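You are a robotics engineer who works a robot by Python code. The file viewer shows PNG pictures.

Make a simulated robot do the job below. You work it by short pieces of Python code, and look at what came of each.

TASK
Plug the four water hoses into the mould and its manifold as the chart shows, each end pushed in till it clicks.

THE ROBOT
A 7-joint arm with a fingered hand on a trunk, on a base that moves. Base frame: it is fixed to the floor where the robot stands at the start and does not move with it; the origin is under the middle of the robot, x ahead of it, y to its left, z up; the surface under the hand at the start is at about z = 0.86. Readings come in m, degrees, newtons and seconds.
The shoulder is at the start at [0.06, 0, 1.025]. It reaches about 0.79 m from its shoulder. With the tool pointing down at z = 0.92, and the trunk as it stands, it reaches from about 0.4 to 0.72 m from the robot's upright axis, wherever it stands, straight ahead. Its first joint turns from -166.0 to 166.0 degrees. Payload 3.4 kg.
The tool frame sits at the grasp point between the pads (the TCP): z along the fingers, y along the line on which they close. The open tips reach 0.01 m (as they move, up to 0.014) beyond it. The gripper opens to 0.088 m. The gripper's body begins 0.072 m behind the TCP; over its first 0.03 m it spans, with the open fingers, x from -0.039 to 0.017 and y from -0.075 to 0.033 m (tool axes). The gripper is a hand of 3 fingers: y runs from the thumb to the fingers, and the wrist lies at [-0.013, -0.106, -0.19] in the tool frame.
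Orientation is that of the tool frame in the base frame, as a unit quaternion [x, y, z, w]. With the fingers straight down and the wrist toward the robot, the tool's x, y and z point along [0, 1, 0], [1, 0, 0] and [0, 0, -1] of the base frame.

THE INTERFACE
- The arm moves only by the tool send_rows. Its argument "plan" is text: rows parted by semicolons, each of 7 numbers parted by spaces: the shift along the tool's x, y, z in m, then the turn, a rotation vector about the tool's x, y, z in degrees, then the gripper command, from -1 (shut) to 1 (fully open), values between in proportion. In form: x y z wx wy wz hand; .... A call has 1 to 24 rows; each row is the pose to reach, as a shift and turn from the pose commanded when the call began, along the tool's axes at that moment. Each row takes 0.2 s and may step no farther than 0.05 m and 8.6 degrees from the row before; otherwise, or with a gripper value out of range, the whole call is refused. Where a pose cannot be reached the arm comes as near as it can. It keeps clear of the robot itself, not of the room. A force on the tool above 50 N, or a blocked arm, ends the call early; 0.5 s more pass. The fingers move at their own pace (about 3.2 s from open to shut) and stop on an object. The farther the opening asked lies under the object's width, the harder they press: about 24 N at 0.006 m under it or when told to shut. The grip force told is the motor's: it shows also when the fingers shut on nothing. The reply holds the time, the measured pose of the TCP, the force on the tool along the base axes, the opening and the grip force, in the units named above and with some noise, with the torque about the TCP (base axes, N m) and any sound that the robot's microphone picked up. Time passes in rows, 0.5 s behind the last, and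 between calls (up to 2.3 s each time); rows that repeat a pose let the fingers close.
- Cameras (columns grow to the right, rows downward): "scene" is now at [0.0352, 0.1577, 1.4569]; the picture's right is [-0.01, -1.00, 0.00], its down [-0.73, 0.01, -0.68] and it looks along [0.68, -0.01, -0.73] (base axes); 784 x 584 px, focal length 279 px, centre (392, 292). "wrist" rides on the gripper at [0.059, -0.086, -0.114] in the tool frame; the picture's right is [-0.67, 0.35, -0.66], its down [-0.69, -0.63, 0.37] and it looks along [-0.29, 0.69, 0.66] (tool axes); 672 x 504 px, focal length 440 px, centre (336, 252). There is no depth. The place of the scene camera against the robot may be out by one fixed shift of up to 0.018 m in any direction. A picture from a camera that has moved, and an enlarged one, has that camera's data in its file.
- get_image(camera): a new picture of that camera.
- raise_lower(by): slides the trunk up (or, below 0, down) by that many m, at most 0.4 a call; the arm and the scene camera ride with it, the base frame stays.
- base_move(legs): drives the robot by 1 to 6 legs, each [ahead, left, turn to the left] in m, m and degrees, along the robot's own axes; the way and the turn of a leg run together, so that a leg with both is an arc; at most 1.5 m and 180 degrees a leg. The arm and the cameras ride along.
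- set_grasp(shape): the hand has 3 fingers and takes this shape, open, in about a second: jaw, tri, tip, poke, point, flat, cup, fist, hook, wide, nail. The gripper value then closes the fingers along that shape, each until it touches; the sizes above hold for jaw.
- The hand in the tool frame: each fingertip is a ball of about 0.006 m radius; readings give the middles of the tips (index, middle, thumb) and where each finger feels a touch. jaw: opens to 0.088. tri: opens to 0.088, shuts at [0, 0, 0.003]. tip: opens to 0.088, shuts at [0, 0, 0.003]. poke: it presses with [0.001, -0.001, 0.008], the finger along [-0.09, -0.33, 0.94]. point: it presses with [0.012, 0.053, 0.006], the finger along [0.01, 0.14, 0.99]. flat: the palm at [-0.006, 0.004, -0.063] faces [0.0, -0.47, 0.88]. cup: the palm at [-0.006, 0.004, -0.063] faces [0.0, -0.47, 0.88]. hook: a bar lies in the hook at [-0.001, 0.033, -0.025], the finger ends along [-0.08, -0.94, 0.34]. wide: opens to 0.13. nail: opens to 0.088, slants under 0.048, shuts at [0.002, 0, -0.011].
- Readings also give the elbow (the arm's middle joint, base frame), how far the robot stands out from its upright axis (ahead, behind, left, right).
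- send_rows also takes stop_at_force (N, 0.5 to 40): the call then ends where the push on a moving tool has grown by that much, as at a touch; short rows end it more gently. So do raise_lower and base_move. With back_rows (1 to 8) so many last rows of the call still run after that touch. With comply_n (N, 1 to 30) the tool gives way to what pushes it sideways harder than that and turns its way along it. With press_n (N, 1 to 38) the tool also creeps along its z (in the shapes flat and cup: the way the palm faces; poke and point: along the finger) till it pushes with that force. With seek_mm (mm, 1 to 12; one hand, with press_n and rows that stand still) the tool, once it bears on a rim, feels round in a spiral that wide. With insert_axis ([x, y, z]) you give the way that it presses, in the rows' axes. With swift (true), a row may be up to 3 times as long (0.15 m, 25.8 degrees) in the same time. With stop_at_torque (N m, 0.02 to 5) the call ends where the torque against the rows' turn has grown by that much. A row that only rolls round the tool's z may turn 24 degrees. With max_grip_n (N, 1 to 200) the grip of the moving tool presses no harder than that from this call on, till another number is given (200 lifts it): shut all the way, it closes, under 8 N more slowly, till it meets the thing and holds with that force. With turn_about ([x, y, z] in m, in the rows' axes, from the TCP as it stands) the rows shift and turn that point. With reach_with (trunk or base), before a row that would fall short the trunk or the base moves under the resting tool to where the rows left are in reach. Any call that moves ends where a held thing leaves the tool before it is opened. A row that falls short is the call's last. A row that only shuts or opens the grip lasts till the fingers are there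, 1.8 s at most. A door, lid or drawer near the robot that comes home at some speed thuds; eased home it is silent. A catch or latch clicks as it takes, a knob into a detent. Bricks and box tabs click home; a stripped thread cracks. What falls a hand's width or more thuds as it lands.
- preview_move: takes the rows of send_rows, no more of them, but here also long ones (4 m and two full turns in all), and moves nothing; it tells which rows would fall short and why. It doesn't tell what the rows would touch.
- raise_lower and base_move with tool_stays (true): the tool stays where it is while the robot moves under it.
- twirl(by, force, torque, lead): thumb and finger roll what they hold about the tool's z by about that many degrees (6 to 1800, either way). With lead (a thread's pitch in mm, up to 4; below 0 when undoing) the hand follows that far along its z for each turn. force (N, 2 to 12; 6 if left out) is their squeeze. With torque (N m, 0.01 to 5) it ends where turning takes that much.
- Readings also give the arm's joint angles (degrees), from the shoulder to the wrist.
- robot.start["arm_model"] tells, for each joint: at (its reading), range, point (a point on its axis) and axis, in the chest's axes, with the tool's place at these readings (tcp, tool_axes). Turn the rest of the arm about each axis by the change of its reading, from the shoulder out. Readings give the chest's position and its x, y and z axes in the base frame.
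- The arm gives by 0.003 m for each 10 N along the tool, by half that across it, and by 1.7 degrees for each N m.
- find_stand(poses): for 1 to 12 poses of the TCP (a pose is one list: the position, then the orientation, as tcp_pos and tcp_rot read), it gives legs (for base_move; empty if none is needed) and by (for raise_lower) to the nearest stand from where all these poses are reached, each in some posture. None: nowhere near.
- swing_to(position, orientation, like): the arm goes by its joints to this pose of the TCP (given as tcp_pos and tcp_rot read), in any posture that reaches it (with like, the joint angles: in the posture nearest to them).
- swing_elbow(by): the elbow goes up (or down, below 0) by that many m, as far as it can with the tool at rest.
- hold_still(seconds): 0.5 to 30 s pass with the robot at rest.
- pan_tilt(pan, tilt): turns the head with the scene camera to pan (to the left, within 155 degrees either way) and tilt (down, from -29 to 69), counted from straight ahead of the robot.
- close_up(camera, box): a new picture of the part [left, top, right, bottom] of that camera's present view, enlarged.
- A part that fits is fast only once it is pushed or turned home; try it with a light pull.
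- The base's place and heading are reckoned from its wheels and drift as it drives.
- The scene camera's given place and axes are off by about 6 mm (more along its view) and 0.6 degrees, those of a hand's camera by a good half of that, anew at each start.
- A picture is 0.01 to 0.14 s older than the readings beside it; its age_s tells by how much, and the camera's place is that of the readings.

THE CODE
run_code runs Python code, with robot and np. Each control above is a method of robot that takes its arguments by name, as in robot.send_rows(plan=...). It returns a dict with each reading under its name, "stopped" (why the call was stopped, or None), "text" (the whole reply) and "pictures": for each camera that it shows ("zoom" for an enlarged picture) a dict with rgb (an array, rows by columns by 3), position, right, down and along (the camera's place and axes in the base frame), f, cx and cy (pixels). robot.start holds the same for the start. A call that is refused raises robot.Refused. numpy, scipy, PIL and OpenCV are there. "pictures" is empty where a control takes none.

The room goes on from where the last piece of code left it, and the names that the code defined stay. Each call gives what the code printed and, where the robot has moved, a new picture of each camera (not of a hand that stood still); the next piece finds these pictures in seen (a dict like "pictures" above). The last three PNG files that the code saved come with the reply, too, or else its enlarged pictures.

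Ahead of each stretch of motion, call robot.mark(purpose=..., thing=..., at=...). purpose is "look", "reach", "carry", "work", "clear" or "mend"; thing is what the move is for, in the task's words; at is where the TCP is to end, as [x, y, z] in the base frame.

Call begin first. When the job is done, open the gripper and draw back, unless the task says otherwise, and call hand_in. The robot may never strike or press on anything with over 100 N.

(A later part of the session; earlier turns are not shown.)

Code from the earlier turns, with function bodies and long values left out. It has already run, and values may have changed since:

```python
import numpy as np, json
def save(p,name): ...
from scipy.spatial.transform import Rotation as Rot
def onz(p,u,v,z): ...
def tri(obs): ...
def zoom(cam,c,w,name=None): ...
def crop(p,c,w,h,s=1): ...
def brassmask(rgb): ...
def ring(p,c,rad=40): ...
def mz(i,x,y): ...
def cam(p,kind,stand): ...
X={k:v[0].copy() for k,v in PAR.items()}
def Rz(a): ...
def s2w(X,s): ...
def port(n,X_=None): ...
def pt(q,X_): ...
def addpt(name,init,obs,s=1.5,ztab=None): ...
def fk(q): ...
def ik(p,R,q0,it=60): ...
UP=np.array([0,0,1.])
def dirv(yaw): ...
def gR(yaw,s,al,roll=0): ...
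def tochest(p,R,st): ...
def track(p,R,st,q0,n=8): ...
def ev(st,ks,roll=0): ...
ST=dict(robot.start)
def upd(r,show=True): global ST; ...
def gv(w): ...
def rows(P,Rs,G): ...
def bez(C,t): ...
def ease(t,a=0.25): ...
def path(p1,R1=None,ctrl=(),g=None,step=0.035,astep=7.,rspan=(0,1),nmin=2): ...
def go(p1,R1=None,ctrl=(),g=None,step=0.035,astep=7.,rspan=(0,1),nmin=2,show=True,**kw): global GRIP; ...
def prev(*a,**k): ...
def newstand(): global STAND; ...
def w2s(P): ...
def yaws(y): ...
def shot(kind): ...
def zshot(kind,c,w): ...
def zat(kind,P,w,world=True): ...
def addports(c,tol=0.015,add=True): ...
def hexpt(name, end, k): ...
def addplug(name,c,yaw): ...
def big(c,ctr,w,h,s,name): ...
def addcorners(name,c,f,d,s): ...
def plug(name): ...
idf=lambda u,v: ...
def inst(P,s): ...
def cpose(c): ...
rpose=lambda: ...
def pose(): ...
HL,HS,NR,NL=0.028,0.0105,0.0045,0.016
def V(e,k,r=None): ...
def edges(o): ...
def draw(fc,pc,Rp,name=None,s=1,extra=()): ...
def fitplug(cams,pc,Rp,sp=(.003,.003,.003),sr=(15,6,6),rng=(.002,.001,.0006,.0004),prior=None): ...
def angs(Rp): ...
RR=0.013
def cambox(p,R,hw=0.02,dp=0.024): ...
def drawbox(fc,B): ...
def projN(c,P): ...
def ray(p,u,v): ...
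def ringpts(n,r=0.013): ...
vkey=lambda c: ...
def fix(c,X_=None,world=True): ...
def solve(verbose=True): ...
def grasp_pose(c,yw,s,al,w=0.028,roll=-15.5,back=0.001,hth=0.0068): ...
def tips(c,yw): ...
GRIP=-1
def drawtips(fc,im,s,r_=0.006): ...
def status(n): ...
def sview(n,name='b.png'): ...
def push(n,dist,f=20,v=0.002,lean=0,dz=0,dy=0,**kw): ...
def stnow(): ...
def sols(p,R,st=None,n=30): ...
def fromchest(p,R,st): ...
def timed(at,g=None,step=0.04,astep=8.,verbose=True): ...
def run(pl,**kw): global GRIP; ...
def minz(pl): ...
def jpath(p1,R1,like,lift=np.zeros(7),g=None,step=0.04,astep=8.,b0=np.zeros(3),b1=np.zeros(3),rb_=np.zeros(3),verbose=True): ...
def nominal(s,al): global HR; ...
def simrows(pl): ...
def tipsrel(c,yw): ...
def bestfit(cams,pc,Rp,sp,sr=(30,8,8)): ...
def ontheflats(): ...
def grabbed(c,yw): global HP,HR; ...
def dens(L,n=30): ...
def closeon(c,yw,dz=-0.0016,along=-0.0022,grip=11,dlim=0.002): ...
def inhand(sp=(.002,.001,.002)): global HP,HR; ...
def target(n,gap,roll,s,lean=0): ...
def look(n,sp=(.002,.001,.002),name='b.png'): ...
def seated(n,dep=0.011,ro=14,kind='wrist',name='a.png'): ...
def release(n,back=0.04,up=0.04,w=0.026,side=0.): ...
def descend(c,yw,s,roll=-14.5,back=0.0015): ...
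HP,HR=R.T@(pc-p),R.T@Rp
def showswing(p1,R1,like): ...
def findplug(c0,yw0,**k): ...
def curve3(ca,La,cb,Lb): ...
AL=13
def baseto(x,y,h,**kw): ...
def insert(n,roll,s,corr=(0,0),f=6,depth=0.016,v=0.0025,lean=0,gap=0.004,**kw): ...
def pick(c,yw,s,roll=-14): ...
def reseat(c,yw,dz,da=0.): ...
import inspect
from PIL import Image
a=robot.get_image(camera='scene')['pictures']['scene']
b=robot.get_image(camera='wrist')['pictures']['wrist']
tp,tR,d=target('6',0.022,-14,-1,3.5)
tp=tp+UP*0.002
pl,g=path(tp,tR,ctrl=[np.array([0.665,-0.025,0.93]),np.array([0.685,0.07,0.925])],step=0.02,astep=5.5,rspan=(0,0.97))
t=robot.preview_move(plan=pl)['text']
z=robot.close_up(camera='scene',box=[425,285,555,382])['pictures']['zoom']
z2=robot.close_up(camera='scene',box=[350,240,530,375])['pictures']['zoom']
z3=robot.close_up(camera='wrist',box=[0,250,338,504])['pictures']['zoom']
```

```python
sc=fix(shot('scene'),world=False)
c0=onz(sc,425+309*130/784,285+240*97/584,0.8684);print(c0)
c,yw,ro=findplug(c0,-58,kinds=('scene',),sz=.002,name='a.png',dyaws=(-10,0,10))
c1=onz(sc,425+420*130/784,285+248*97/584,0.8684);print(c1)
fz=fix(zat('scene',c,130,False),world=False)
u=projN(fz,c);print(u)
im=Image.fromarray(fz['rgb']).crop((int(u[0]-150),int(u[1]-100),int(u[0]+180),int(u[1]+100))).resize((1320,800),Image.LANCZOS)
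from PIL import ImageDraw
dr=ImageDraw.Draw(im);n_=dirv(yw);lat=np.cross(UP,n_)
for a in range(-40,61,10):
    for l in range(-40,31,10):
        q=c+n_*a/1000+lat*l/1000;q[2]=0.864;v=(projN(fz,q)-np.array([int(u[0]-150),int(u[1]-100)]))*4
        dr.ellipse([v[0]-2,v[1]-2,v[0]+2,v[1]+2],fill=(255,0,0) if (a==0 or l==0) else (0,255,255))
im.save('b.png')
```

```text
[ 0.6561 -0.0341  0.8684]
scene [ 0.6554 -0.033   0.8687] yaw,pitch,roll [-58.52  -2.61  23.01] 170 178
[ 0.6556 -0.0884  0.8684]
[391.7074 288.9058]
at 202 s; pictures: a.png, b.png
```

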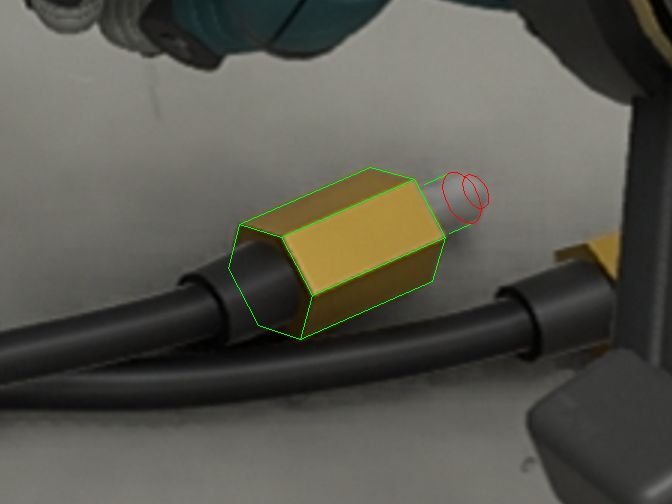

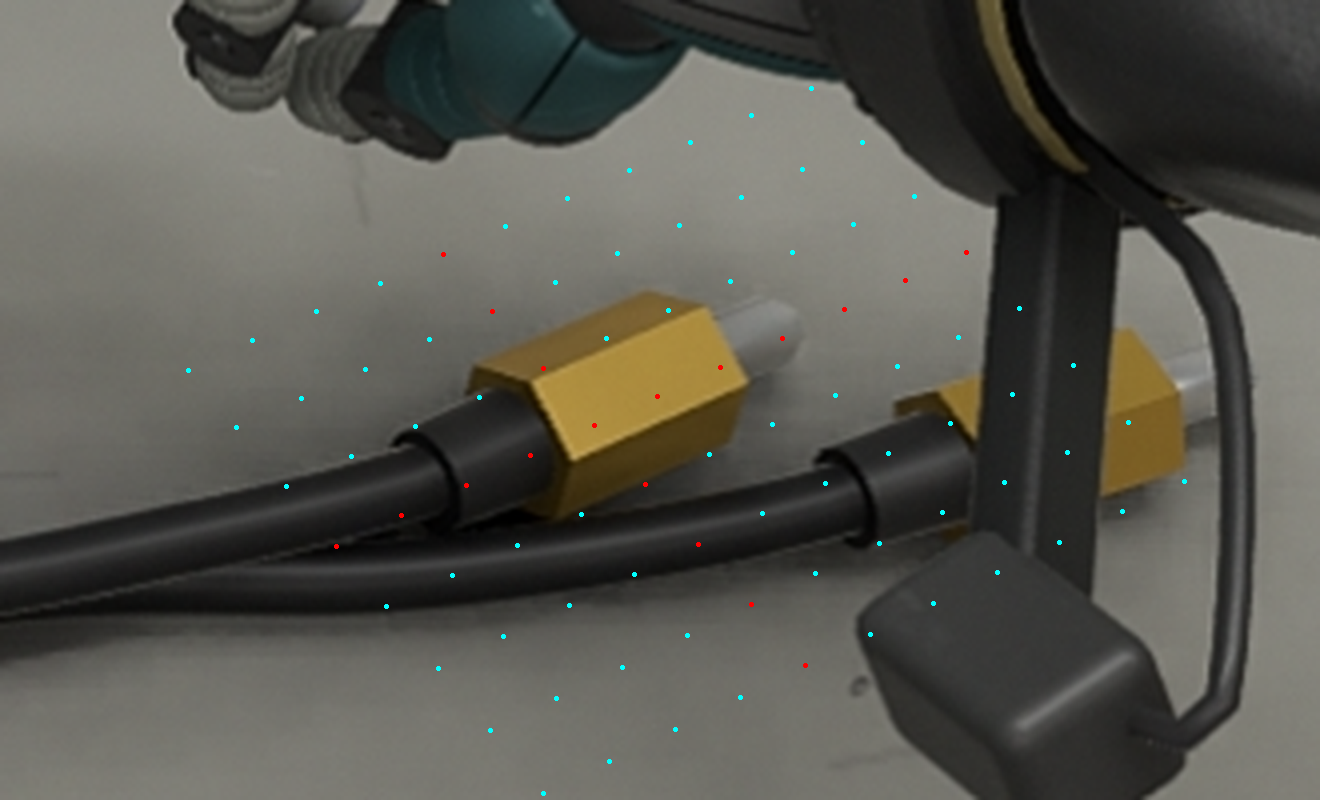

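```python
c[2]=X['table'][0]+0.0106
c=onz(fz,*u,c[2]);print(c)
tg,Rg=grasp_pose(c,yw,-1,AL,w=0.023,roll=6,back=0.004,hth=0.012)
robot.mark(purpose='mend',thing='dropped black hose end for port 6',at=list(map(float,tg)))
p,R=pose()
pl,g=path(tg+UP*0.022,Rg,ctrl=[(p+tg)/2*np.array([1,1,0])+UP*0.92],g=gv(0.023),step=0.016,astep=6.5)
t=robot.preview_move(plan=pl)['text'];print(pl.count(';')+1,t);simrows(pl)
def refit(c,yw,ro,name='b.png',sz=.001,sr=(10,6,3)):
    fB=fix(zat('wrist',c,220,False),world=False);R0=Rz(np.radians(yw))@Rot.from_rotvec([np.radians(ro),0,0]).as_matrix();best=None
    for dx in (0,-0.003,0.003):
        for dy in (0,-0.003,0.003):
            for dr in (0,-10,10):
                o=fitplug([fB],c+R0[:,0]*dx+np.cross(UP,R0[:,0])*dy,R0@Rot.from_rotvec([np.radians(dr),0,0]).as_matrix(),sp=(.01,.01,sz),sr=(40,3,10),prior=(c,Rz(np.radians(yw))))
                if best is None or o[2]>best[2]+1: best=o
    print('refit',best[0],angs(best[1]),best[2:]);draw(fB,best[0],best[1],name)
    return best[0],angs(best[1])[0],angs(best[1])[2]
if t.startswith('every'):
    r=run(pl,max_grip_n=11)
    c2,yw2,ro2=refit(c,yw,ro);tips(c2,yw2)
```

```text
[ 0.6547 -0.0327  0.8696]
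6 every row is in reach
fingertips at the last pose, as now bent (base frame): [[0.653, -0.024, 0.888], [0.66, -0.036, 0.893], [0.648, -0.033, 0.891]]
model: q [  15.   33.   -5.  109. -113.  -18.   69.] err 0.0 lowest elbow z 1.316
time: 204.3
tcp_pos: [0.6523, -0.0285, 0.8952]
tcp_rot: [0.479, 0.869, -0.101, 0.075]
force: [0.7, -0.3, -1.0]
wrist_torque: [-0.03, -0.01, 0.02]
gripper_width: 0.023
grip_force: 0.1
fingertips: [[0.0059, 0.0183, 0.0031], [-0.0092, 0.0172, 0.004], [-0.0003, -0.0179, 0.002]]
joint angles: [14.4, 32.6, -4.9, 109.6, -112.7, -17.4, 68.9]
joints allow a turn about the tool's z of: [10.0, -310.0]
robot x, y, heading: [0.1271, 0.039, 4.9]
chest position: [0.127, 0.0399, 1.1152]
--
refit [ 0.6533 -0.0311  0.8709] [-58.08  -3.59  22.8 ] (125, 127)
tips rel. plug mm [array([-8.3, 20.1, 15. ]), array([ 6.6, 19.2, 17.7]), array([ -2.8, -15.6,  21.3])]
at 204 s; pictures: scene, wrist, b.png
```

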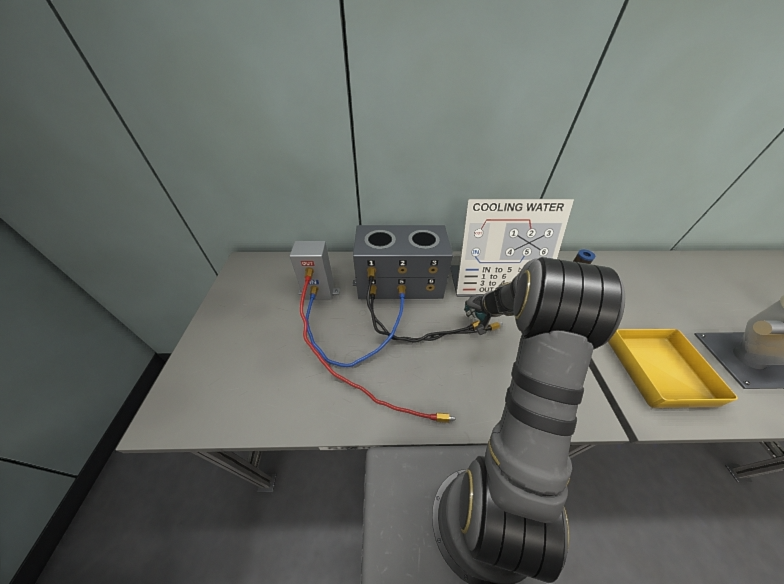

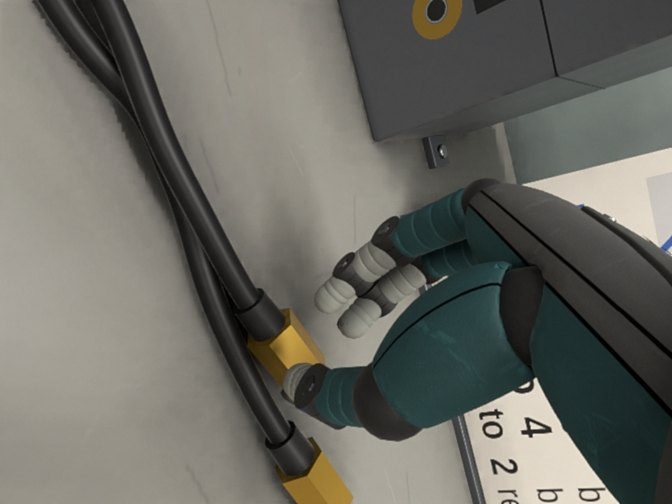

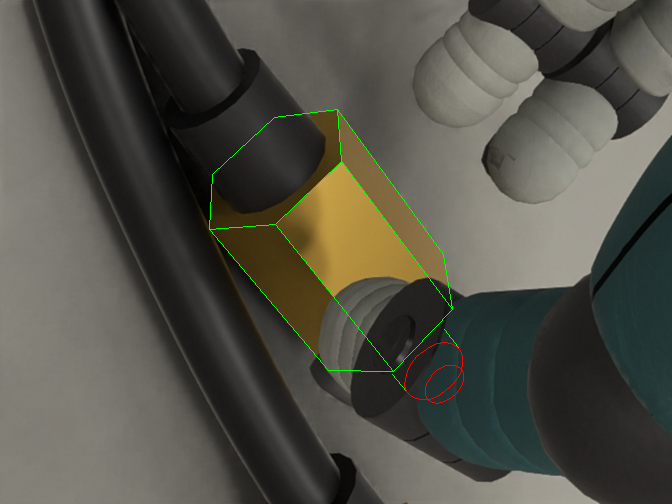

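```python
c,yw,ro=c2,yw2,ro2;p,R=pose();lat=np.cross(UP,dirv(yw));D=-lat*0.0008
P=[p+D-UP*h for h in (0.005,0.010,0.014,0.0165,0.0185,0.0205)]
r=run(rows(P,[R]*len(P),[GRIP]*len(P)),stop_at_force=2.5)
c2,yw2,ro2=refit(c,yw,ro);tips(c2,yw2)
```

```text
time: 206.4
tcp_pos: [0.6499, -0.0284, 0.8749]
tcp_rot: [0.479, 0.869, -0.102, 0.075]
force: [-0.2, 1.3, 2.5]
wrist_torque: [-0.01, 0.04, -0.05]
gripper_width: 0.0215
grip_force: 0.2
fingertips: [[0.0059, 0.0183, 0.0031], [-0.0092, 0.0172, 0.004], [0.0001, -0.0174, 0.0034]]
joint angles: [17.8, 35.4, -1.2, 109.4, -107.3, -15.1, 61.9]
joints allow a turn about the tool's z of: [0.0, -310.0]
robot x, y, heading: [0.1271, 0.039, 4.9]
chest position: [0.1269, 0.04, 1.1152]
stopped in row 6: the force on the tool changed by as much as was asked; the commanded pose now lies on the row's line, as far along as the tool got
--
refit [ 0.6527 -0.0325  0.8705] [-58.08  -3.26  23.53] (101, 101)
tips rel. plug mm [array([-8.3, 19.3, -3.6]), array([ 6.6, 18.3, -0.9]), array([ -2.8, -16.2,   1.1])]
at 206 s; pictures: scene, wrist, b.png
```

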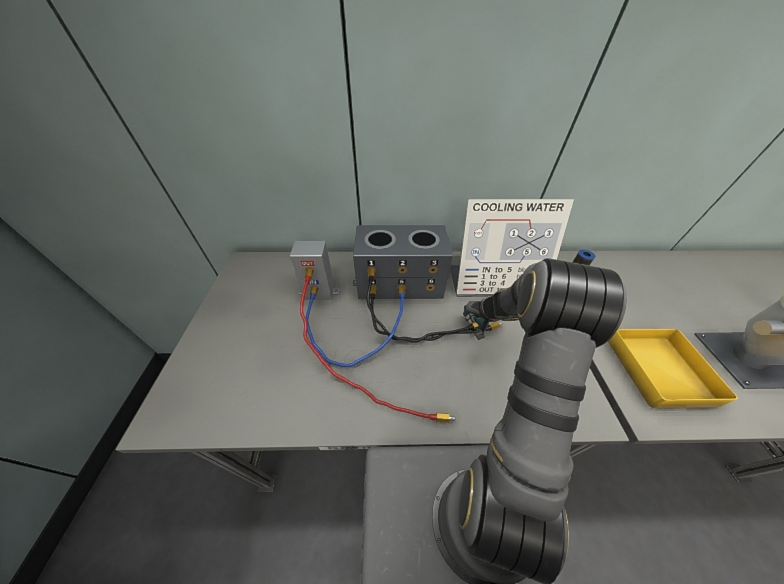

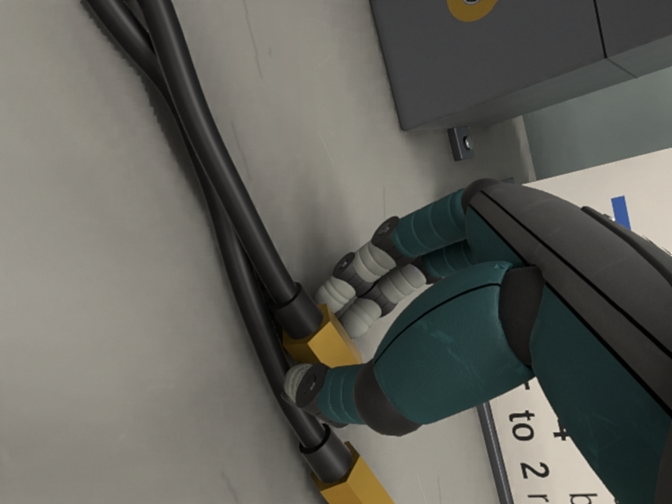

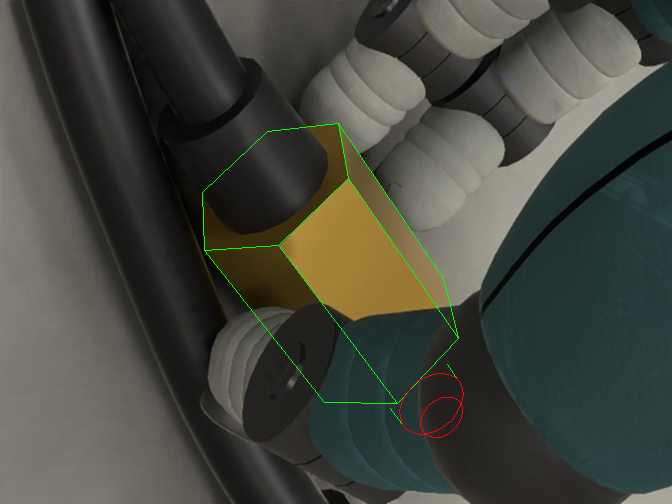

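```python
c,yw,ro=c2,yw2,ro2;p,R=pose();D=lat*0.001
r=run(rows([p+D*.6]+[p+D]*3,[R]*4,[-1]*4),max_grip_n=15)
def grabbed2(c,yw,ro):
    global HP,HR
    fB=fix(zat('wrist',c,200,False),world=False)
    pc,Rp,ni,nt=bestfit([fB],np.array(c),Rz(np.radians(yw))@Rot.from_rotvec([np.radians(ro),0,0]).as_matrix(),(.003,.003,.0008),(30,4,6));print(pc,angs(Rp),ni,nt);draw(fB,pc,Rp,'a.png')
    p,R=pose();HP,HR=R.T@(pc-p),R.T@Rp;print('in hand',HP,HR[:,0]);ontheflats()
grabbed2(c+lat*0.001,yw,ro)
```

```text
time: 208.0
tcp_pos: [0.65, -0.0286, 0.8752]
tcp_rot: [0.48, 0.868, -0.103, 0.074]
force: [-1.9, -0.1, 4.7]
mean force: [-1.78, -0.41, 4.27]
wrist_torque: [-0.06, 0.08, -0.03]
gripper_width: 0.01
grip_force: 14.5
fingertips: [[0.0057, 0.0113, 0.0031], [-0.0083, 0.0107, 0.0033], [0.0002, -0.0151, 0.0022]]
touch: [[0.0043, 0.0066, 0.0036], [-0.0086, 0.0077, 0.003], [-0.0002, -0.0111, 0.0023]]
joint angles: [17.4, 35.4, -1.6, 109.2, -107.7, -15.2, 62.5]
joints allow a turn about the tool's z of: [0.0, -310.0]
robot x, y, heading: [0.1271, 0.039, 4.9]
chest position: [0.1265, 0.0399, 1.1152]
--
[ 0.6522 -0.0341  0.8705] [-60.56  -3.37  26.34] 75 88
in hand [-0.0033 -0.0024  0.0041] [-0.9565 -0.0308  0.2901]
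tips (along, up the flat, out, flat) [(-9.3, -2.3, 13.3, 330.0), (4.1, 1.6, 13.3, 330.0), (-3.5, 1.3, 12.8, 150.0)]
at 208 s; pictures: scene, wrist, a.png
```

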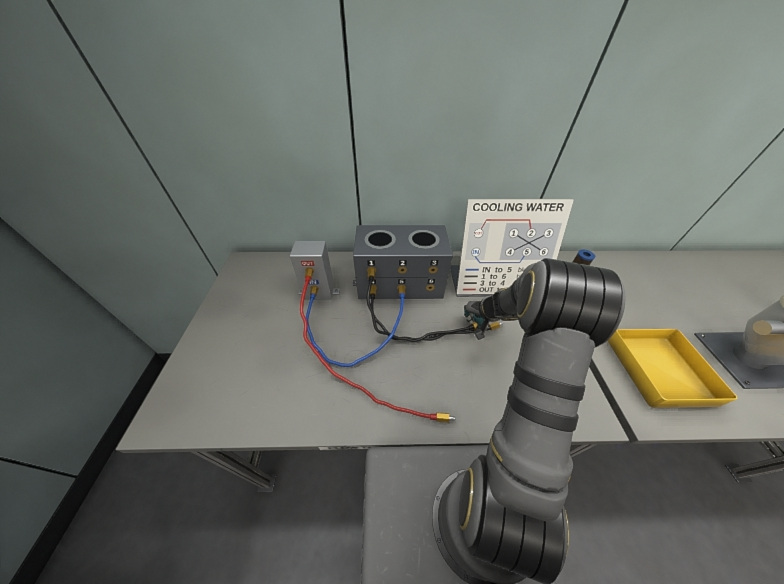

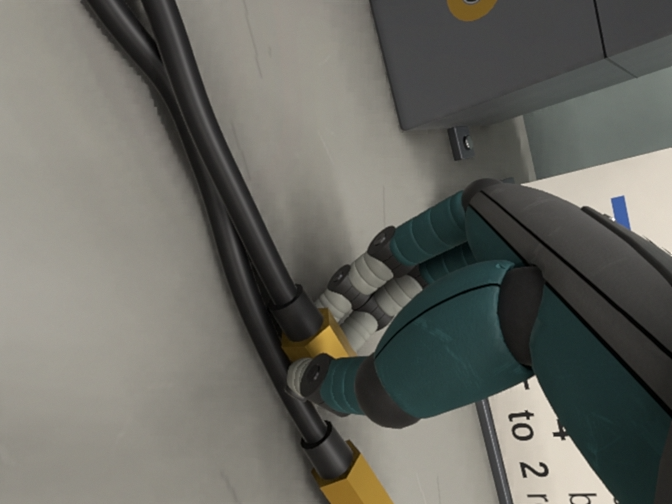

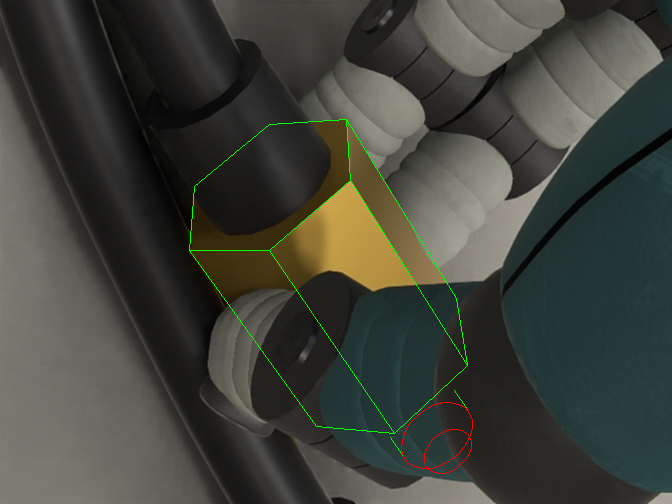

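```python
p,R=pose()
RL=-10
tp,tR,d=target('6',0.022,RL,-1,3.0);tp=tp+UP*0.002
robot.mark(purpose='carry',thing='black hose end to port 6',at=list(map(float,tp)))
pl,g=path(tp,tR,ctrl=[p+np.array([0,0.004,0.045]),np.array([0.675,0.05,0.925])],step=0.018,astep=5.5,rspan=(0.08,0.97))
t=robot.preview_move(plan=pl)['text'];print(pl.count(';')+1,t);simrows(pl)
tf,tRf,d=target('6',-0.024,RL,-1,3.0);sols(tf,tRf,n=6)
if t.startswith('every'):
    r=run(pl)
    if not r['stopped']: e=look('6')
```

```text
19 every row is in reach
fingertips at the last pose, as now bent (base frame): [[0.694, 0.113, 0.917], [0.708, 0.113, 0.922], [0.702, 0.088, 0.915]]
model: q [  20.   51.    8.   79. -127.  -61.   35.] err 0.0 lowest elbow z 1.252
wrist [ 0.5737 -0.1261 -0.0372] d 0.53
[  -5.     67.    -36.     60.     87.     81.   -144.      0.08]
[  37.     71.     48.     60.      7.     57.   -119.      0.06]
time: 212.2
tcp_pos: [0.6995, 0.1016, 0.9185]
tcp_rot: [-0.047, 0.98, 0.097, 0.167]
force: [-0.1, -0.1, -0.7]
wrist_torque: [-0.01, -0.04, -0.02]
gripper_width: 0.01
grip_force: 15.2
fingertips: [[0.0057, 0.0113, 0.0031], [-0.0086, 0.012, 0.003], [0.0002, -0.0138, 0.0036]]
touch: [[0.005, 0.0077, 0.0027], [-0.0094, 0.0077, 0.003], [0.0001, -0.0107, 0.0032]]
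joint angles: [19.1, 50.8, 5.7, 78.9, -124.9, -61.9, 34.4]
joints allow a turn about the tool's z of: [130.0, -240.0]
robot x, y, heading: [0.1271, 0.039, 4.9]
chest position: [0.1273, 0.0399, 1.1152]
--
tcp [0.7004 0.1034 0.9185] in hand [-0.0029 -0.0024  0.0036] [-0.9644 -0.0484  0.2599] yaw,pitch,roll [ 3.76  4.49 42.84] inl 85 92
tips (along, up the flat, out, flat) [(-9.1, -2.3, 13.2, 330.0), (4.6, 1.4, 14.7, 330.0), (-2.5, -0.4, 11.6, 150.0)]
port yaw 5.26
tcp [0.7004 0.1034 0.9185] tip - port (ahead,left,up) mm [-20.6  -0.1   3.7]
at 212 s; pictures: scene, wrist, a.png, b.png
```

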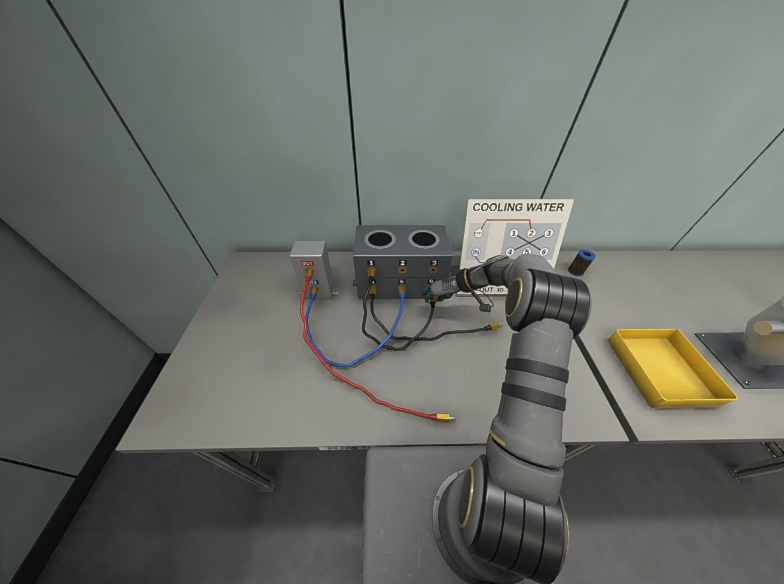

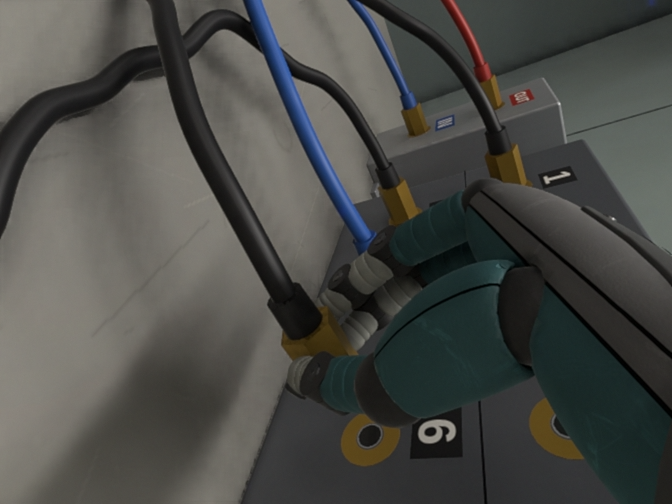

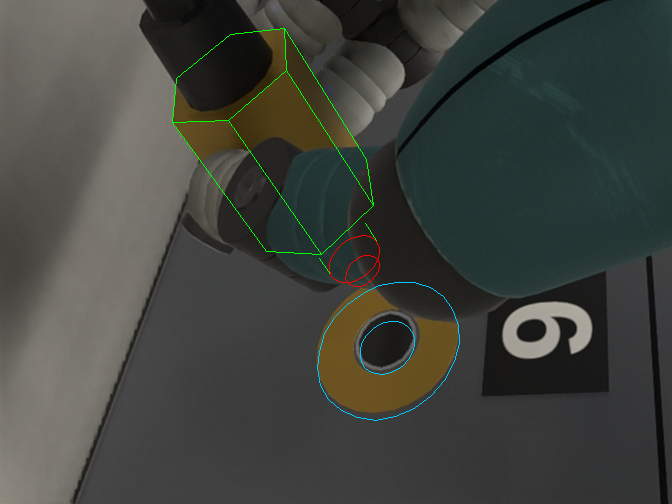

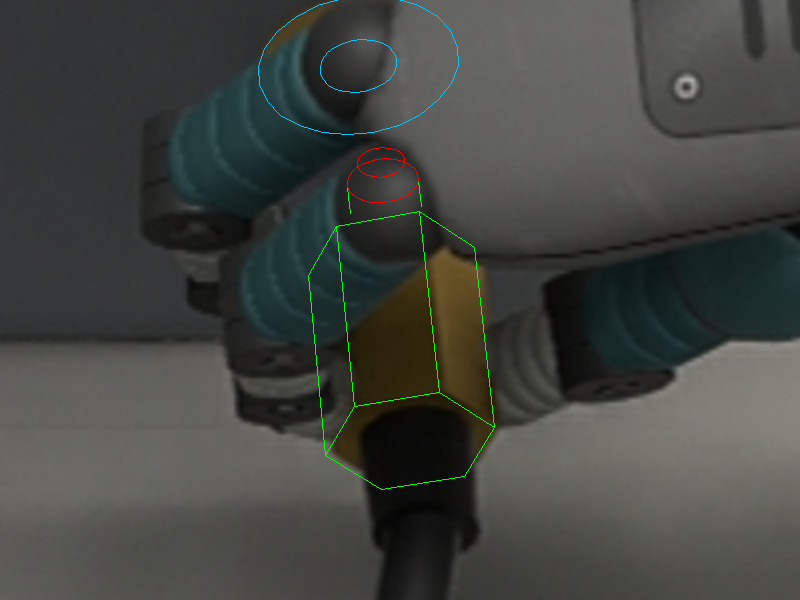

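```python
p,R=pose();pc,Rp=p+R@HP,R@HR
fS=fix(zat('scene',pc,130,False),world=False);fW=fix(zat('wrist',pc+Rp[:,0]*0.0,160,False),world=False)
res=[]
for dy in (0,-4,-8,-12):
  for dp in (0,5,10):
    R0=Rz(np.radians(dy))@Rot.from_rotvec(np.cross(UP,Rp[:,0])*np.radians(dp)).as_matrix()@Rp
    p0=pc-Rp[:,0]*0.014+R0[:,0]*0.014
    o=fitplug([fS,fW],p0,R0,sp=(.003,.003,.003),sr=(20,10,10),prior=(pc,Rp),rng=(.001,.0006,.0004,.0003));res.append(o)
    print(dy,dp,o[0],angs(o[1]),o[2:])
o=max(res,key=lambda o:o[2])
draw(fW,o[0],o[1],'a.png');u=projN(fS,o[0])*4
draw(fS,o[0],o[1],None,4).crop((int(u[0]-400),int(u[1]-300),int(u[0]+400),int(u[1]+300))).save('b.png')
u=projN(fS,o[0]);im=np.clip(fS['rgb'][int(u[1]-75):int(u[1]+75),int(u[0]-100):int(u[0]+100)].astype(float)*1.8,0,255).astype(np.uint8)
Image.fromarray(im).resize((800,600),Image.LANCZOS).save('c.png')
```

```text
0 0 [0.7043 0.1014 0.9162] [ 3.3   4.79 42.89] (130, 166)
0 5 [0.7043 0.1014 0.9162] [ 3.3   4.79 42.89] (130, 166)
0 10 [0.7046 0.101  0.9137] [ 1.33 -2.86 43.48] (69, 106)
-4 0 [0.7043 0.1014 0.9162] [ 3.3   4.79 42.89] (130, 166)
-4 5 [0.7039 0.1013 0.9154] [ 1.77 -1.47 44.09] (65, 118)
-4 10 [0.7046 0.1009 0.9136] [ 1.21 -3.18 43.2 ] (71, 108)
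-8 0 [0.7043 0.1014 0.9162] [ 3.21  4.78 42.88] (131, 173)
-8 5 [0.7034 0.1009 0.9141] [ 2.08 -3.39 42.84] (63, 102)
-8 10 [0.7034 0.1009 0.9138] [ 1.97 -4.37 42.93] (68, 104)
-12 0 [0.7045 0.0994 0.9155] [-6.66  4.13 39.17] (40, 84)
-12 5 [0.7024 0.1008 0.9142] [ 1.11 -3.82 41.77] (56, 107)
-12 10 [0.7032 0.1008 0.9138] [ 1.71 -4.41 42.73] (68, 103)
at 212 s; pictures: a.png, b.png, c.png
```

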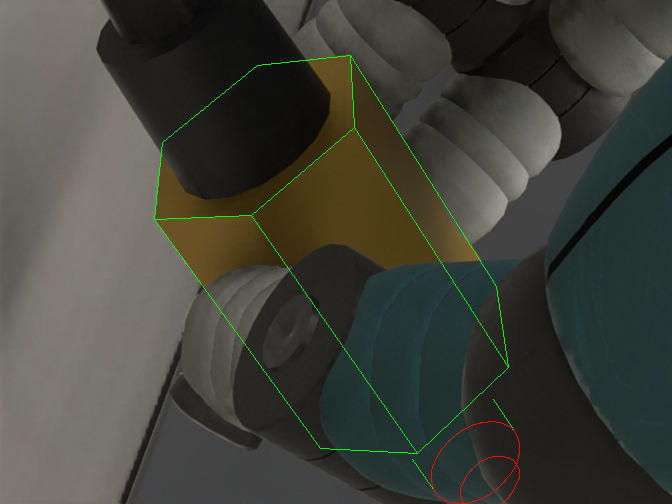

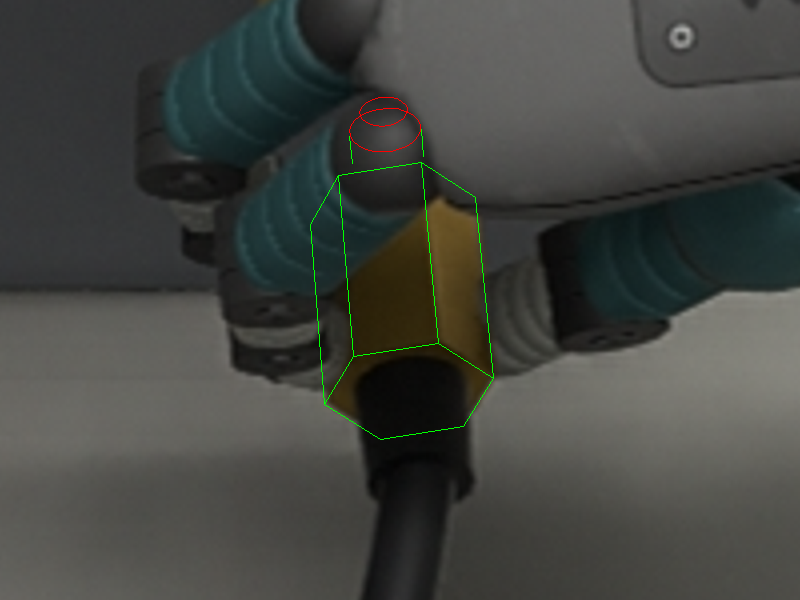

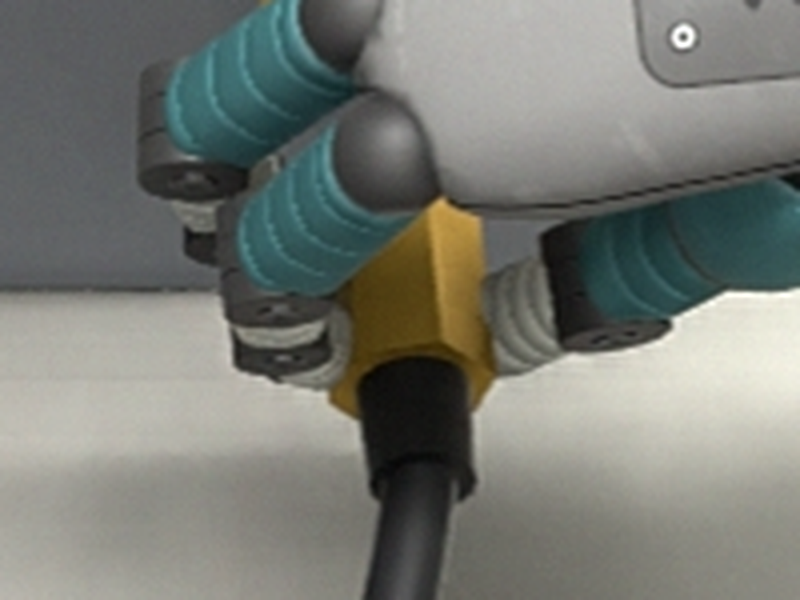

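```python
HP,HR=R.T@(o[0]-p),R.T@o[1]
r,e=insert('6',RL,-1,corr=(0.0003,0.0004),lean=2.0)
```

```text
time: 215.0
tcp_pos: [0.7271, 0.1042, 0.9174]
tcp_rot: [-0.06, 0.983, 0.097, 0.144]
force: [0.8, 0.1, -0.2]
wrist_torque: [-0.02, -0.06, -0.04]
gripper_width: 0.0099
grip_force: 15.1
fingertips: [[0.0042, 0.0121, 0.0028], [-0.0103, 0.0119, 0.0031], [0.0002, -0.0138, 0.0036]]
touch: [[0.0041, 0.0078, 0.0024], [-0.0085, 0.0068, 0.0031], [-0.0001, -0.0103, 0.0033]]
joint angles: [15.9, 59.4, 3.3, 62.8, -128.4, -68.3, 43.0]
joints allow a turn about the tool's z of: [240.0, -40.0]
robot x, y, heading: [0.1272, 0.039, 4.9]
chest position: [0.1285, 0.039, 1.1147]
stopped in row 11: the force on the tool changed by as much as was asked; the commanded pose now lies on the row's line, as far along as the tool got
--
tcp [0.7283 0.1056 0.9155] tip - port (ahead,left,up) mm [ 7.1 -0.2 -0.4]
at 215 s; pictures: scene, wrist
```

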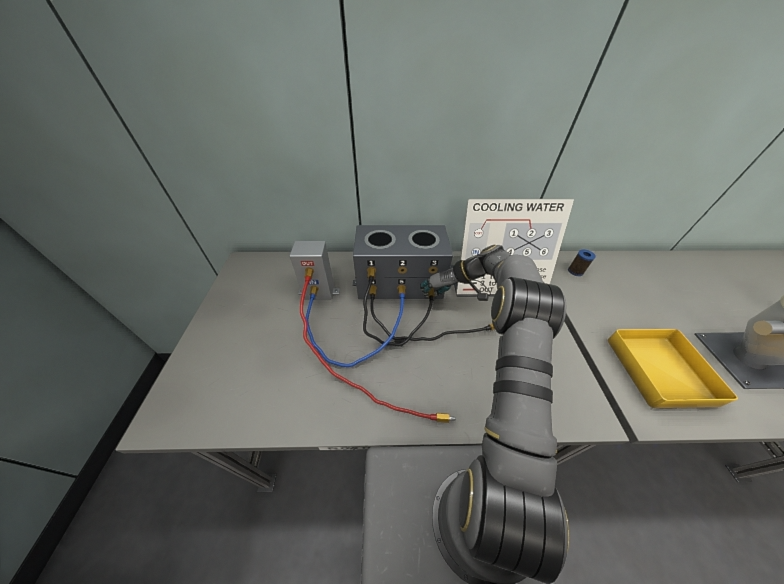

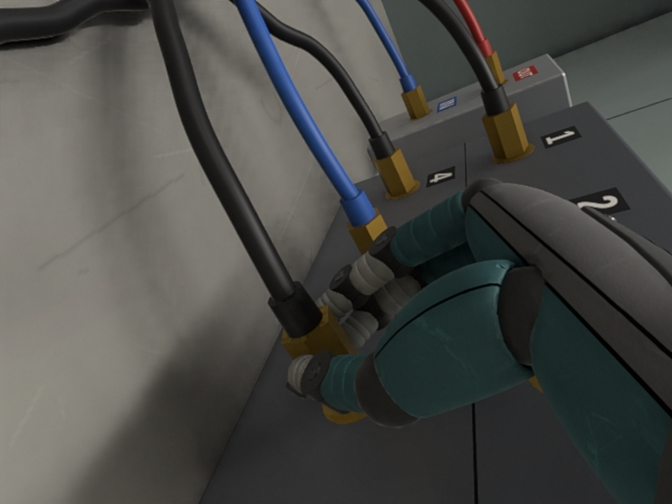

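```python
e=look('6')
if e[0]>0.005 and abs(e[1])<0.002 and abs(e[2])<0.0025:
    r=push('6',0.020,22,lean=1.0,dz=-0.001,max_grip_n=200)
```

```text
tcp [0.7283 0.1056 0.9155] in hand [-0.003  -0.0022  0.0033] [-0.9698 -0.0827  0.2294] yaw,pitch,roll [ 3.48  3.2  42.6 ] inl 78 85
tips (along, up the flat, out, flat) [(-8.3, -1.8, 13.6, 330.0), (5.8, 1.2, 14.7, 330.0), (-2.1, -0.5, 11.8, 150.0)]
port yaw 5.26
tcp [0.7283 0.1056 0.9155] tip - port (ahead,left,up) mm [ 7.4 -0.3  0.1]
time: 217.4
tcp_pos: [0.7411, 0.1052, 0.9168]
tcp_rot: [-0.065, 0.983, 0.096, 0.145]
force: [-17.1, -2.8, 3.2]
wrist_torque: [-0.08, 0.08, 0.16]
gripper_width: 0.0094
grip_force: 23.9
fingertips: [[0.005, 0.0111, 0.0026], [-0.0076, 0.0106, 0.0039], [0.0075, -0.0129, 0.0029]]
touch: [[0.0053, 0.0096, 0.0034], [-0.0077, 0.0074, 0.0048], [0.0062, -0.0085, 0.0027]]
joint angles: [14.9, 63.9, 2.6, 54.4, -128.9, -70.8, 45.8]
joints allow a turn about the tool's z of: [230.0, -20.0]
robot x, y, heading: [0.1271, 0.039, 4.9]
chest position: [0.1249, 0.0393, 1.1144]
--
tcp [0.7414 0.1062 0.9164] tip - port (ahead,left,up) mm [20.5 -0.7  1.2]
at 217 s; pictures: scene, wrist, a.png, b.png
```

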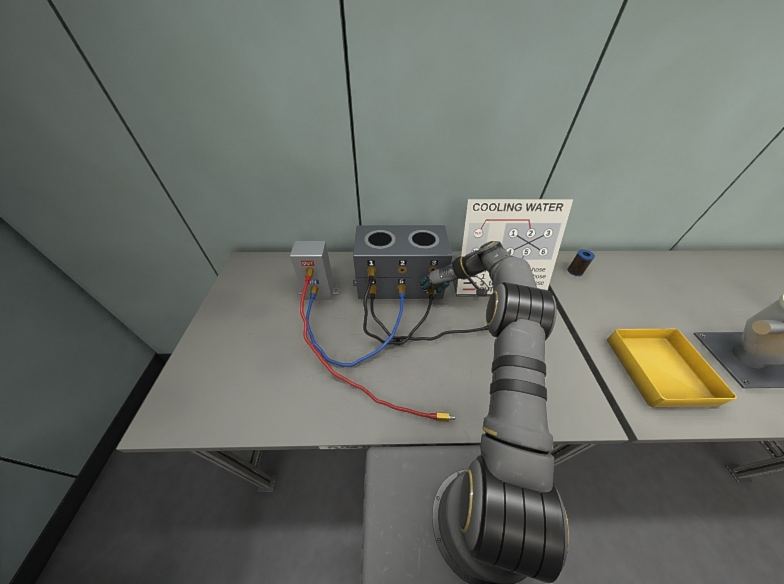

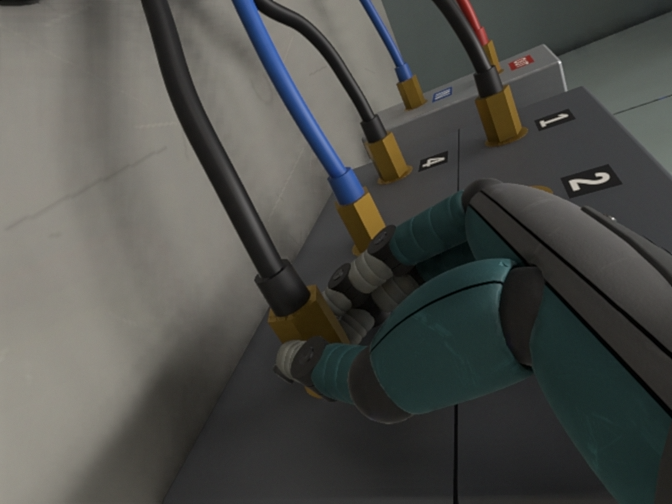

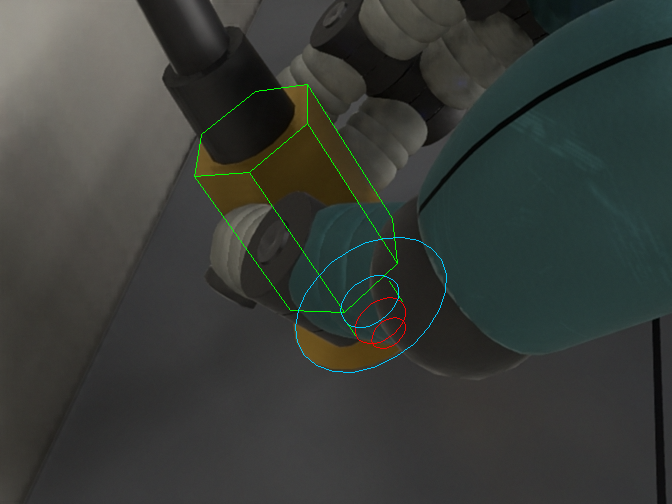

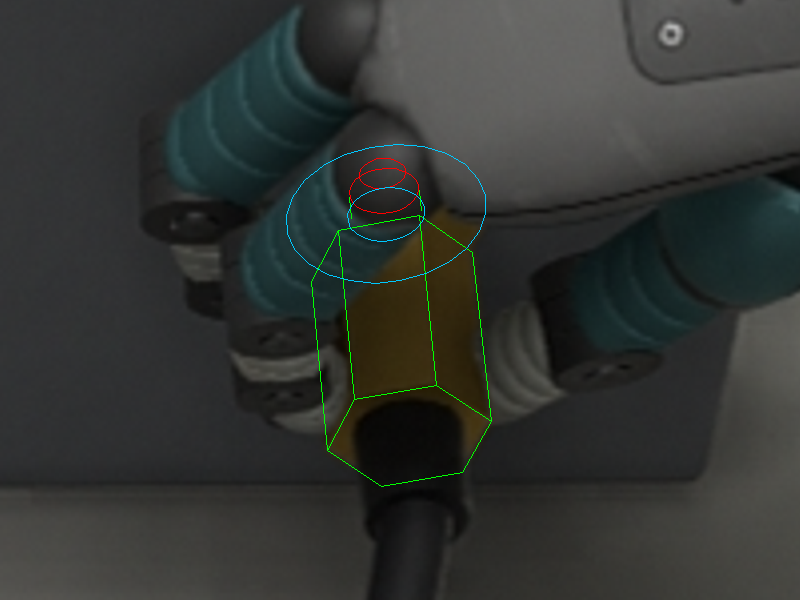

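```python
pc,Rp=seated('6',0.012,42)
p,R=pose();HP,HR=R.T@(pc-p),R.T@Rp;ontheflats();sview('6')
```

```text
depth,left,up mm [11.3 -0.1 -0.1] [ 3.9   2.32 41.56] 97 100
tips (along, up the flat, out, flat) [(0.2, -1.3, 12.2, 330.0), (12.7, 0.6, 12.9, 330.0), (-0.1, -1.6, 11.9, 150.0)]
at 217 s; pictures: a.png, b.png
```

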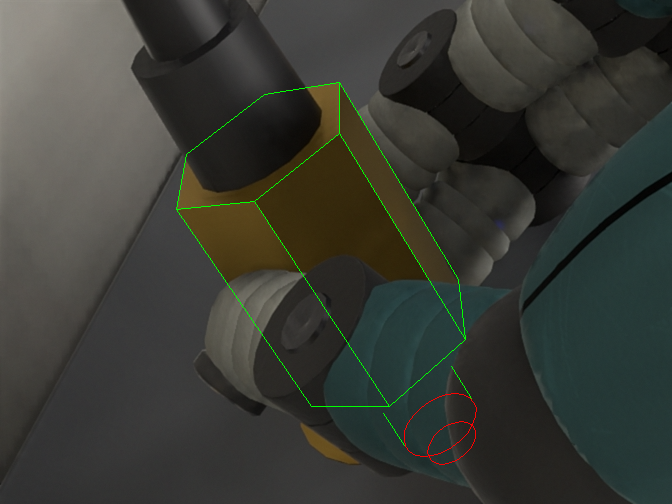

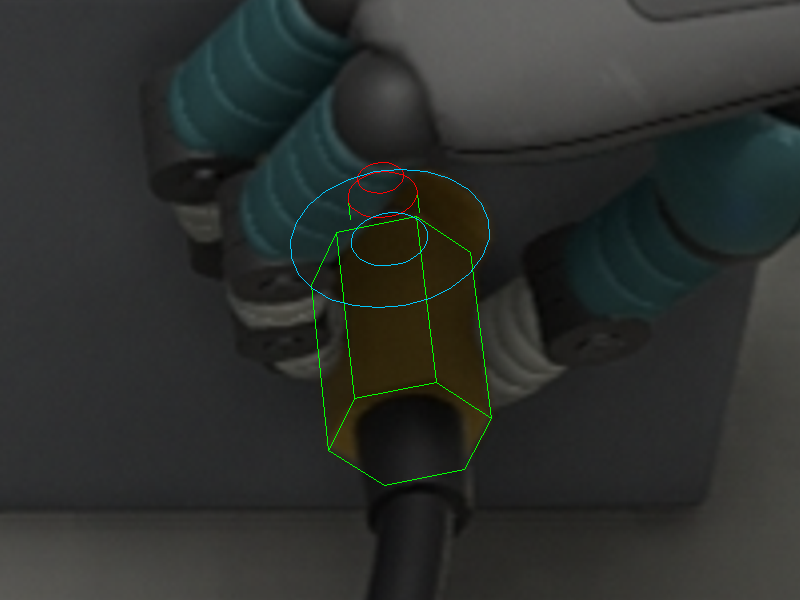

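```python
p,R=pose();d=dirv(yaws(np.degrees(X['mould'][2])))
S=[0.004,0.008,0.008,0.008,0.014,0.020,0.0245]
P=[p-d*s_+UP*0.002*min(1,s_/0.008) for s_ in S]
robot.mark(purpose='work',thing='black hose end into port 6',at=list(map(float,P[-1])))
r=run(rows(P,[R]*len(P),[gv(0.023)]*len(P)))
pc,Rp=seated('6',0.011,42)
p,R=pose();HP,HR=R.T@(pc-p),R.T@Rp;ontheflats();sview('6')
```

```text
time: 219.3
tcp_pos: [0.7232, 0.1041, 0.9187]
tcp_rot: [-0.063, 0.982, 0.096, 0.149]
force: [-0.8, 0.1, -0.6]
wrist_torque: [0.0, 0.01, 0.01]
gripper_width: 0.0238
grip_force: 0.0
fingertips: [[0.0047, 0.0172, 0.0024], [-0.0092, 0.0183, 0.0042], [0.0, -0.0189, 0.0023]]
joint angles: [15.9, 57.8, 3.0, 65.6, -127.4, -67.5, 41.1]
joints allow a turn about the tool's z of: [130.0, -50.0]
robot x, y, heading: [0.1271, 0.039, 4.9]
chest position: [0.1274, 0.0384, 1.1145]
--
depth,left,up mm [11.3 -0.5  1.1] [ 4.24  2.05 41.87] 64 66
tips (along, up the flat, out, flat) [(-17.3, -0.9, 20.4, 330.0), (-3.5, 0.9, 22.6, 330.0), (-10.1, 1.5, 15.2, 150.0)]
at 219 s; pictures: scene, wrist, a.png, b.png
```

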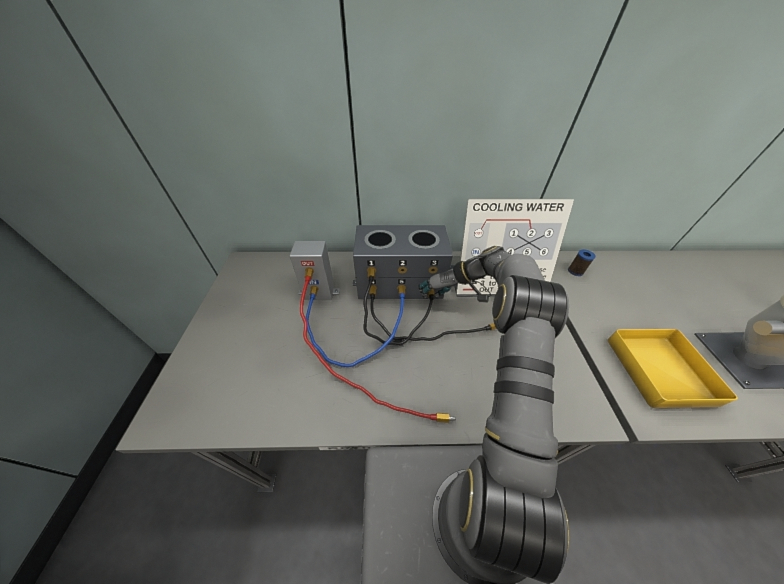

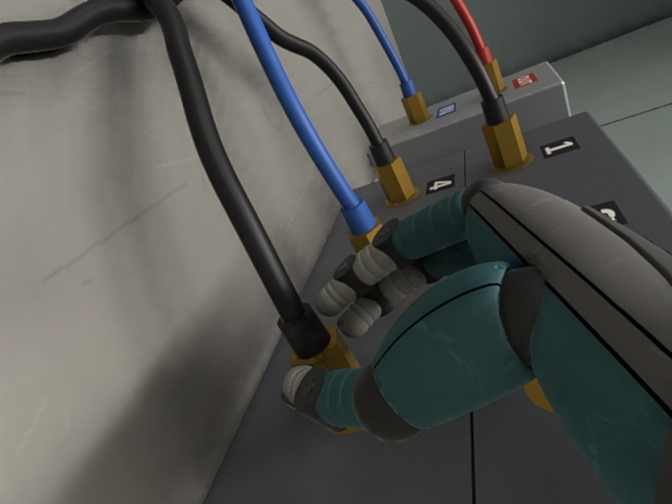

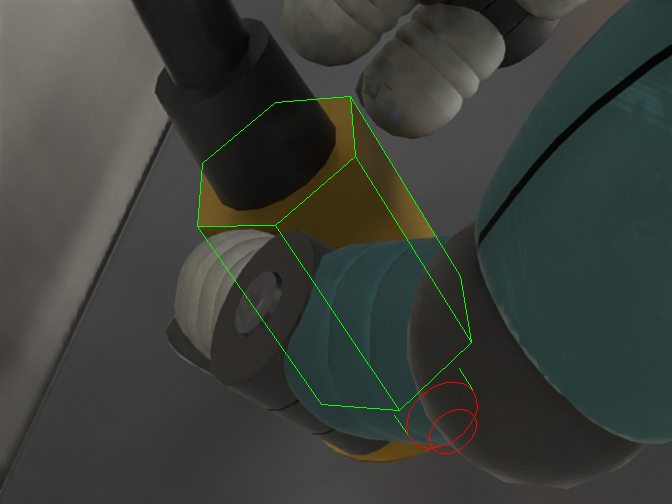

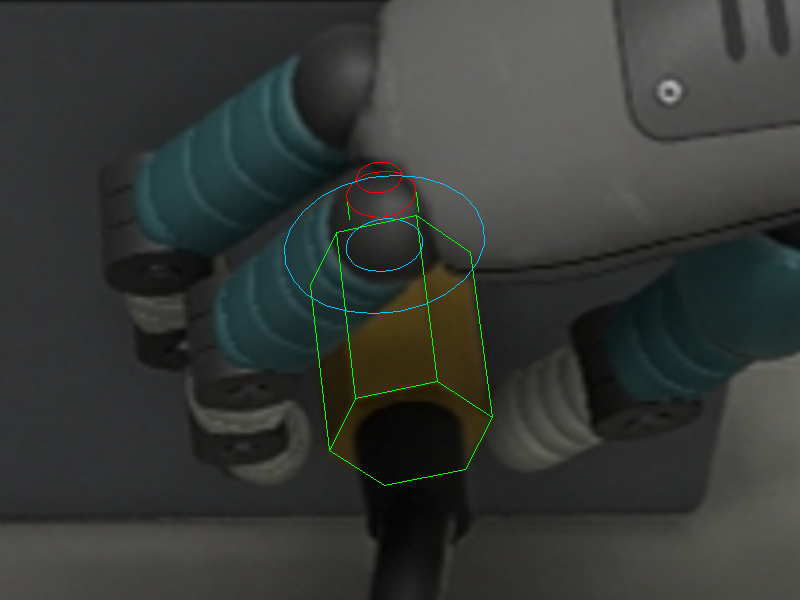

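```python
p,R=pose();lat=np.cross(UP,d);D=-lat*0.0017-d*0.001-UP*0.0007
r=run(rows([p+D*.6]+[p+D]*3,[R]*4,[-1]*4),max_grip_n=200)
pc,Rp=seated('6',0.011,42)
p,R=pose();HP,HR=R.T@(pc-p),R.T@Rp;ontheflats()
if r['grip_force']>15 and r['gripper_width']>0.005:
    r=push('6',0.022,24,lean=0.5,dz=-0.0015)
    pc,Rp=seated('6',0.014,42)
    p,R=pose();HP,HR=R.T@(pc-p),R.T@Rp;ontheflats()
```

```text
time: 220.8
tcp_pos: [0.7217, 0.1035, 0.9184]
tcp_rot: [-0.063, 0.982, 0.096, 0.148]
force: [0.6, 2.1, 0.4]
mean force: [0.0, 1.72, 0.16]
wrist_torque: [0.02, -0.02, 0.0]
gripper_width: 0.0095
grip_force: 23.5
fingertips: [[0.0057, 0.0088, 0.0027], [-0.009, 0.0115, 0.0043], [0.0003, -0.0137, 0.002]]
touch: [[0.005, 0.0058, 0.0021], [-0.0087, 0.0075, 0.0037], [0.0003, -0.0103, 0.0024]]
joint angles: [16.1, 57.7, 2.9, 65.9, -127.4, -67.6, 40.7]
joints allow a turn about the tool's z of: [130.0, -50.0]
robot x, y, heading: [0.1271, 0.039, 4.9]
chest position: [0.1274, 0.0386, 1.1145]
--
depth,left,up mm [12.7 -1.   0.6] [ 5.5   1.79 41.88] 42 50
tips (along, up the flat, out, flat) [(-19.2, -1.7, 10.2, 330.0), (-4.8, 0.7, 13.7, 330.0), (-13.0, 1.2, 11.9, 150.0)]
time: 223.4
tcp_pos: [0.7284, 0.1044, 0.9183]
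tcp_rot: [-0.067, 0.982, 0.096, 0.15]
force: [-9.0, 0.6, 2.5]
wrist_torque: [-0.01, 0.01, 0.13]
gripper_width: 0.0093
grip_force: 24.2
fingertips: [[0.0077, 0.0097, 0.0028], [-0.01, 0.0119, 0.0041], [0.0032, -0.0122, 0.0022]]
touch: [[0.007, 0.0062, 0.0039], [-0.0104, 0.0066, 0.0038], [0.0024, -0.01, 0.0017]]
joint angles: [15.5, 60.0, 2.3, 61.7, -127.5, -69.1, 42.0]
joints allow a turn about the tool's z of: [240.0, -40.0]
robot x, y, heading: [0.1273, 0.039, 4.9]
chest position: [0.1262, 0.041, 1.1151]
heard: snap
stopped in row 10: the force on the tool changed by as much as was asked; the commanded pose now lies on the row's line, as far along as the tool got
--
tcp [0.7282 0.1041 0.9171] tip - port (ahead,left,up) mm [17.3  0.   1.1]
depth,left,up mm [14.7  1.5 -2.1] [ 5.41 -1.   42.94] 37 48
tips (along, up the flat, out, flat) [(-18.7, -1.5, 9.1, 330.0), (-1.7, 2.7, 12.8, 330.0), (-13.0, 1.7, 12.3, 150.0)]
at 223 s; pictures: scene, wrist, a.png
```

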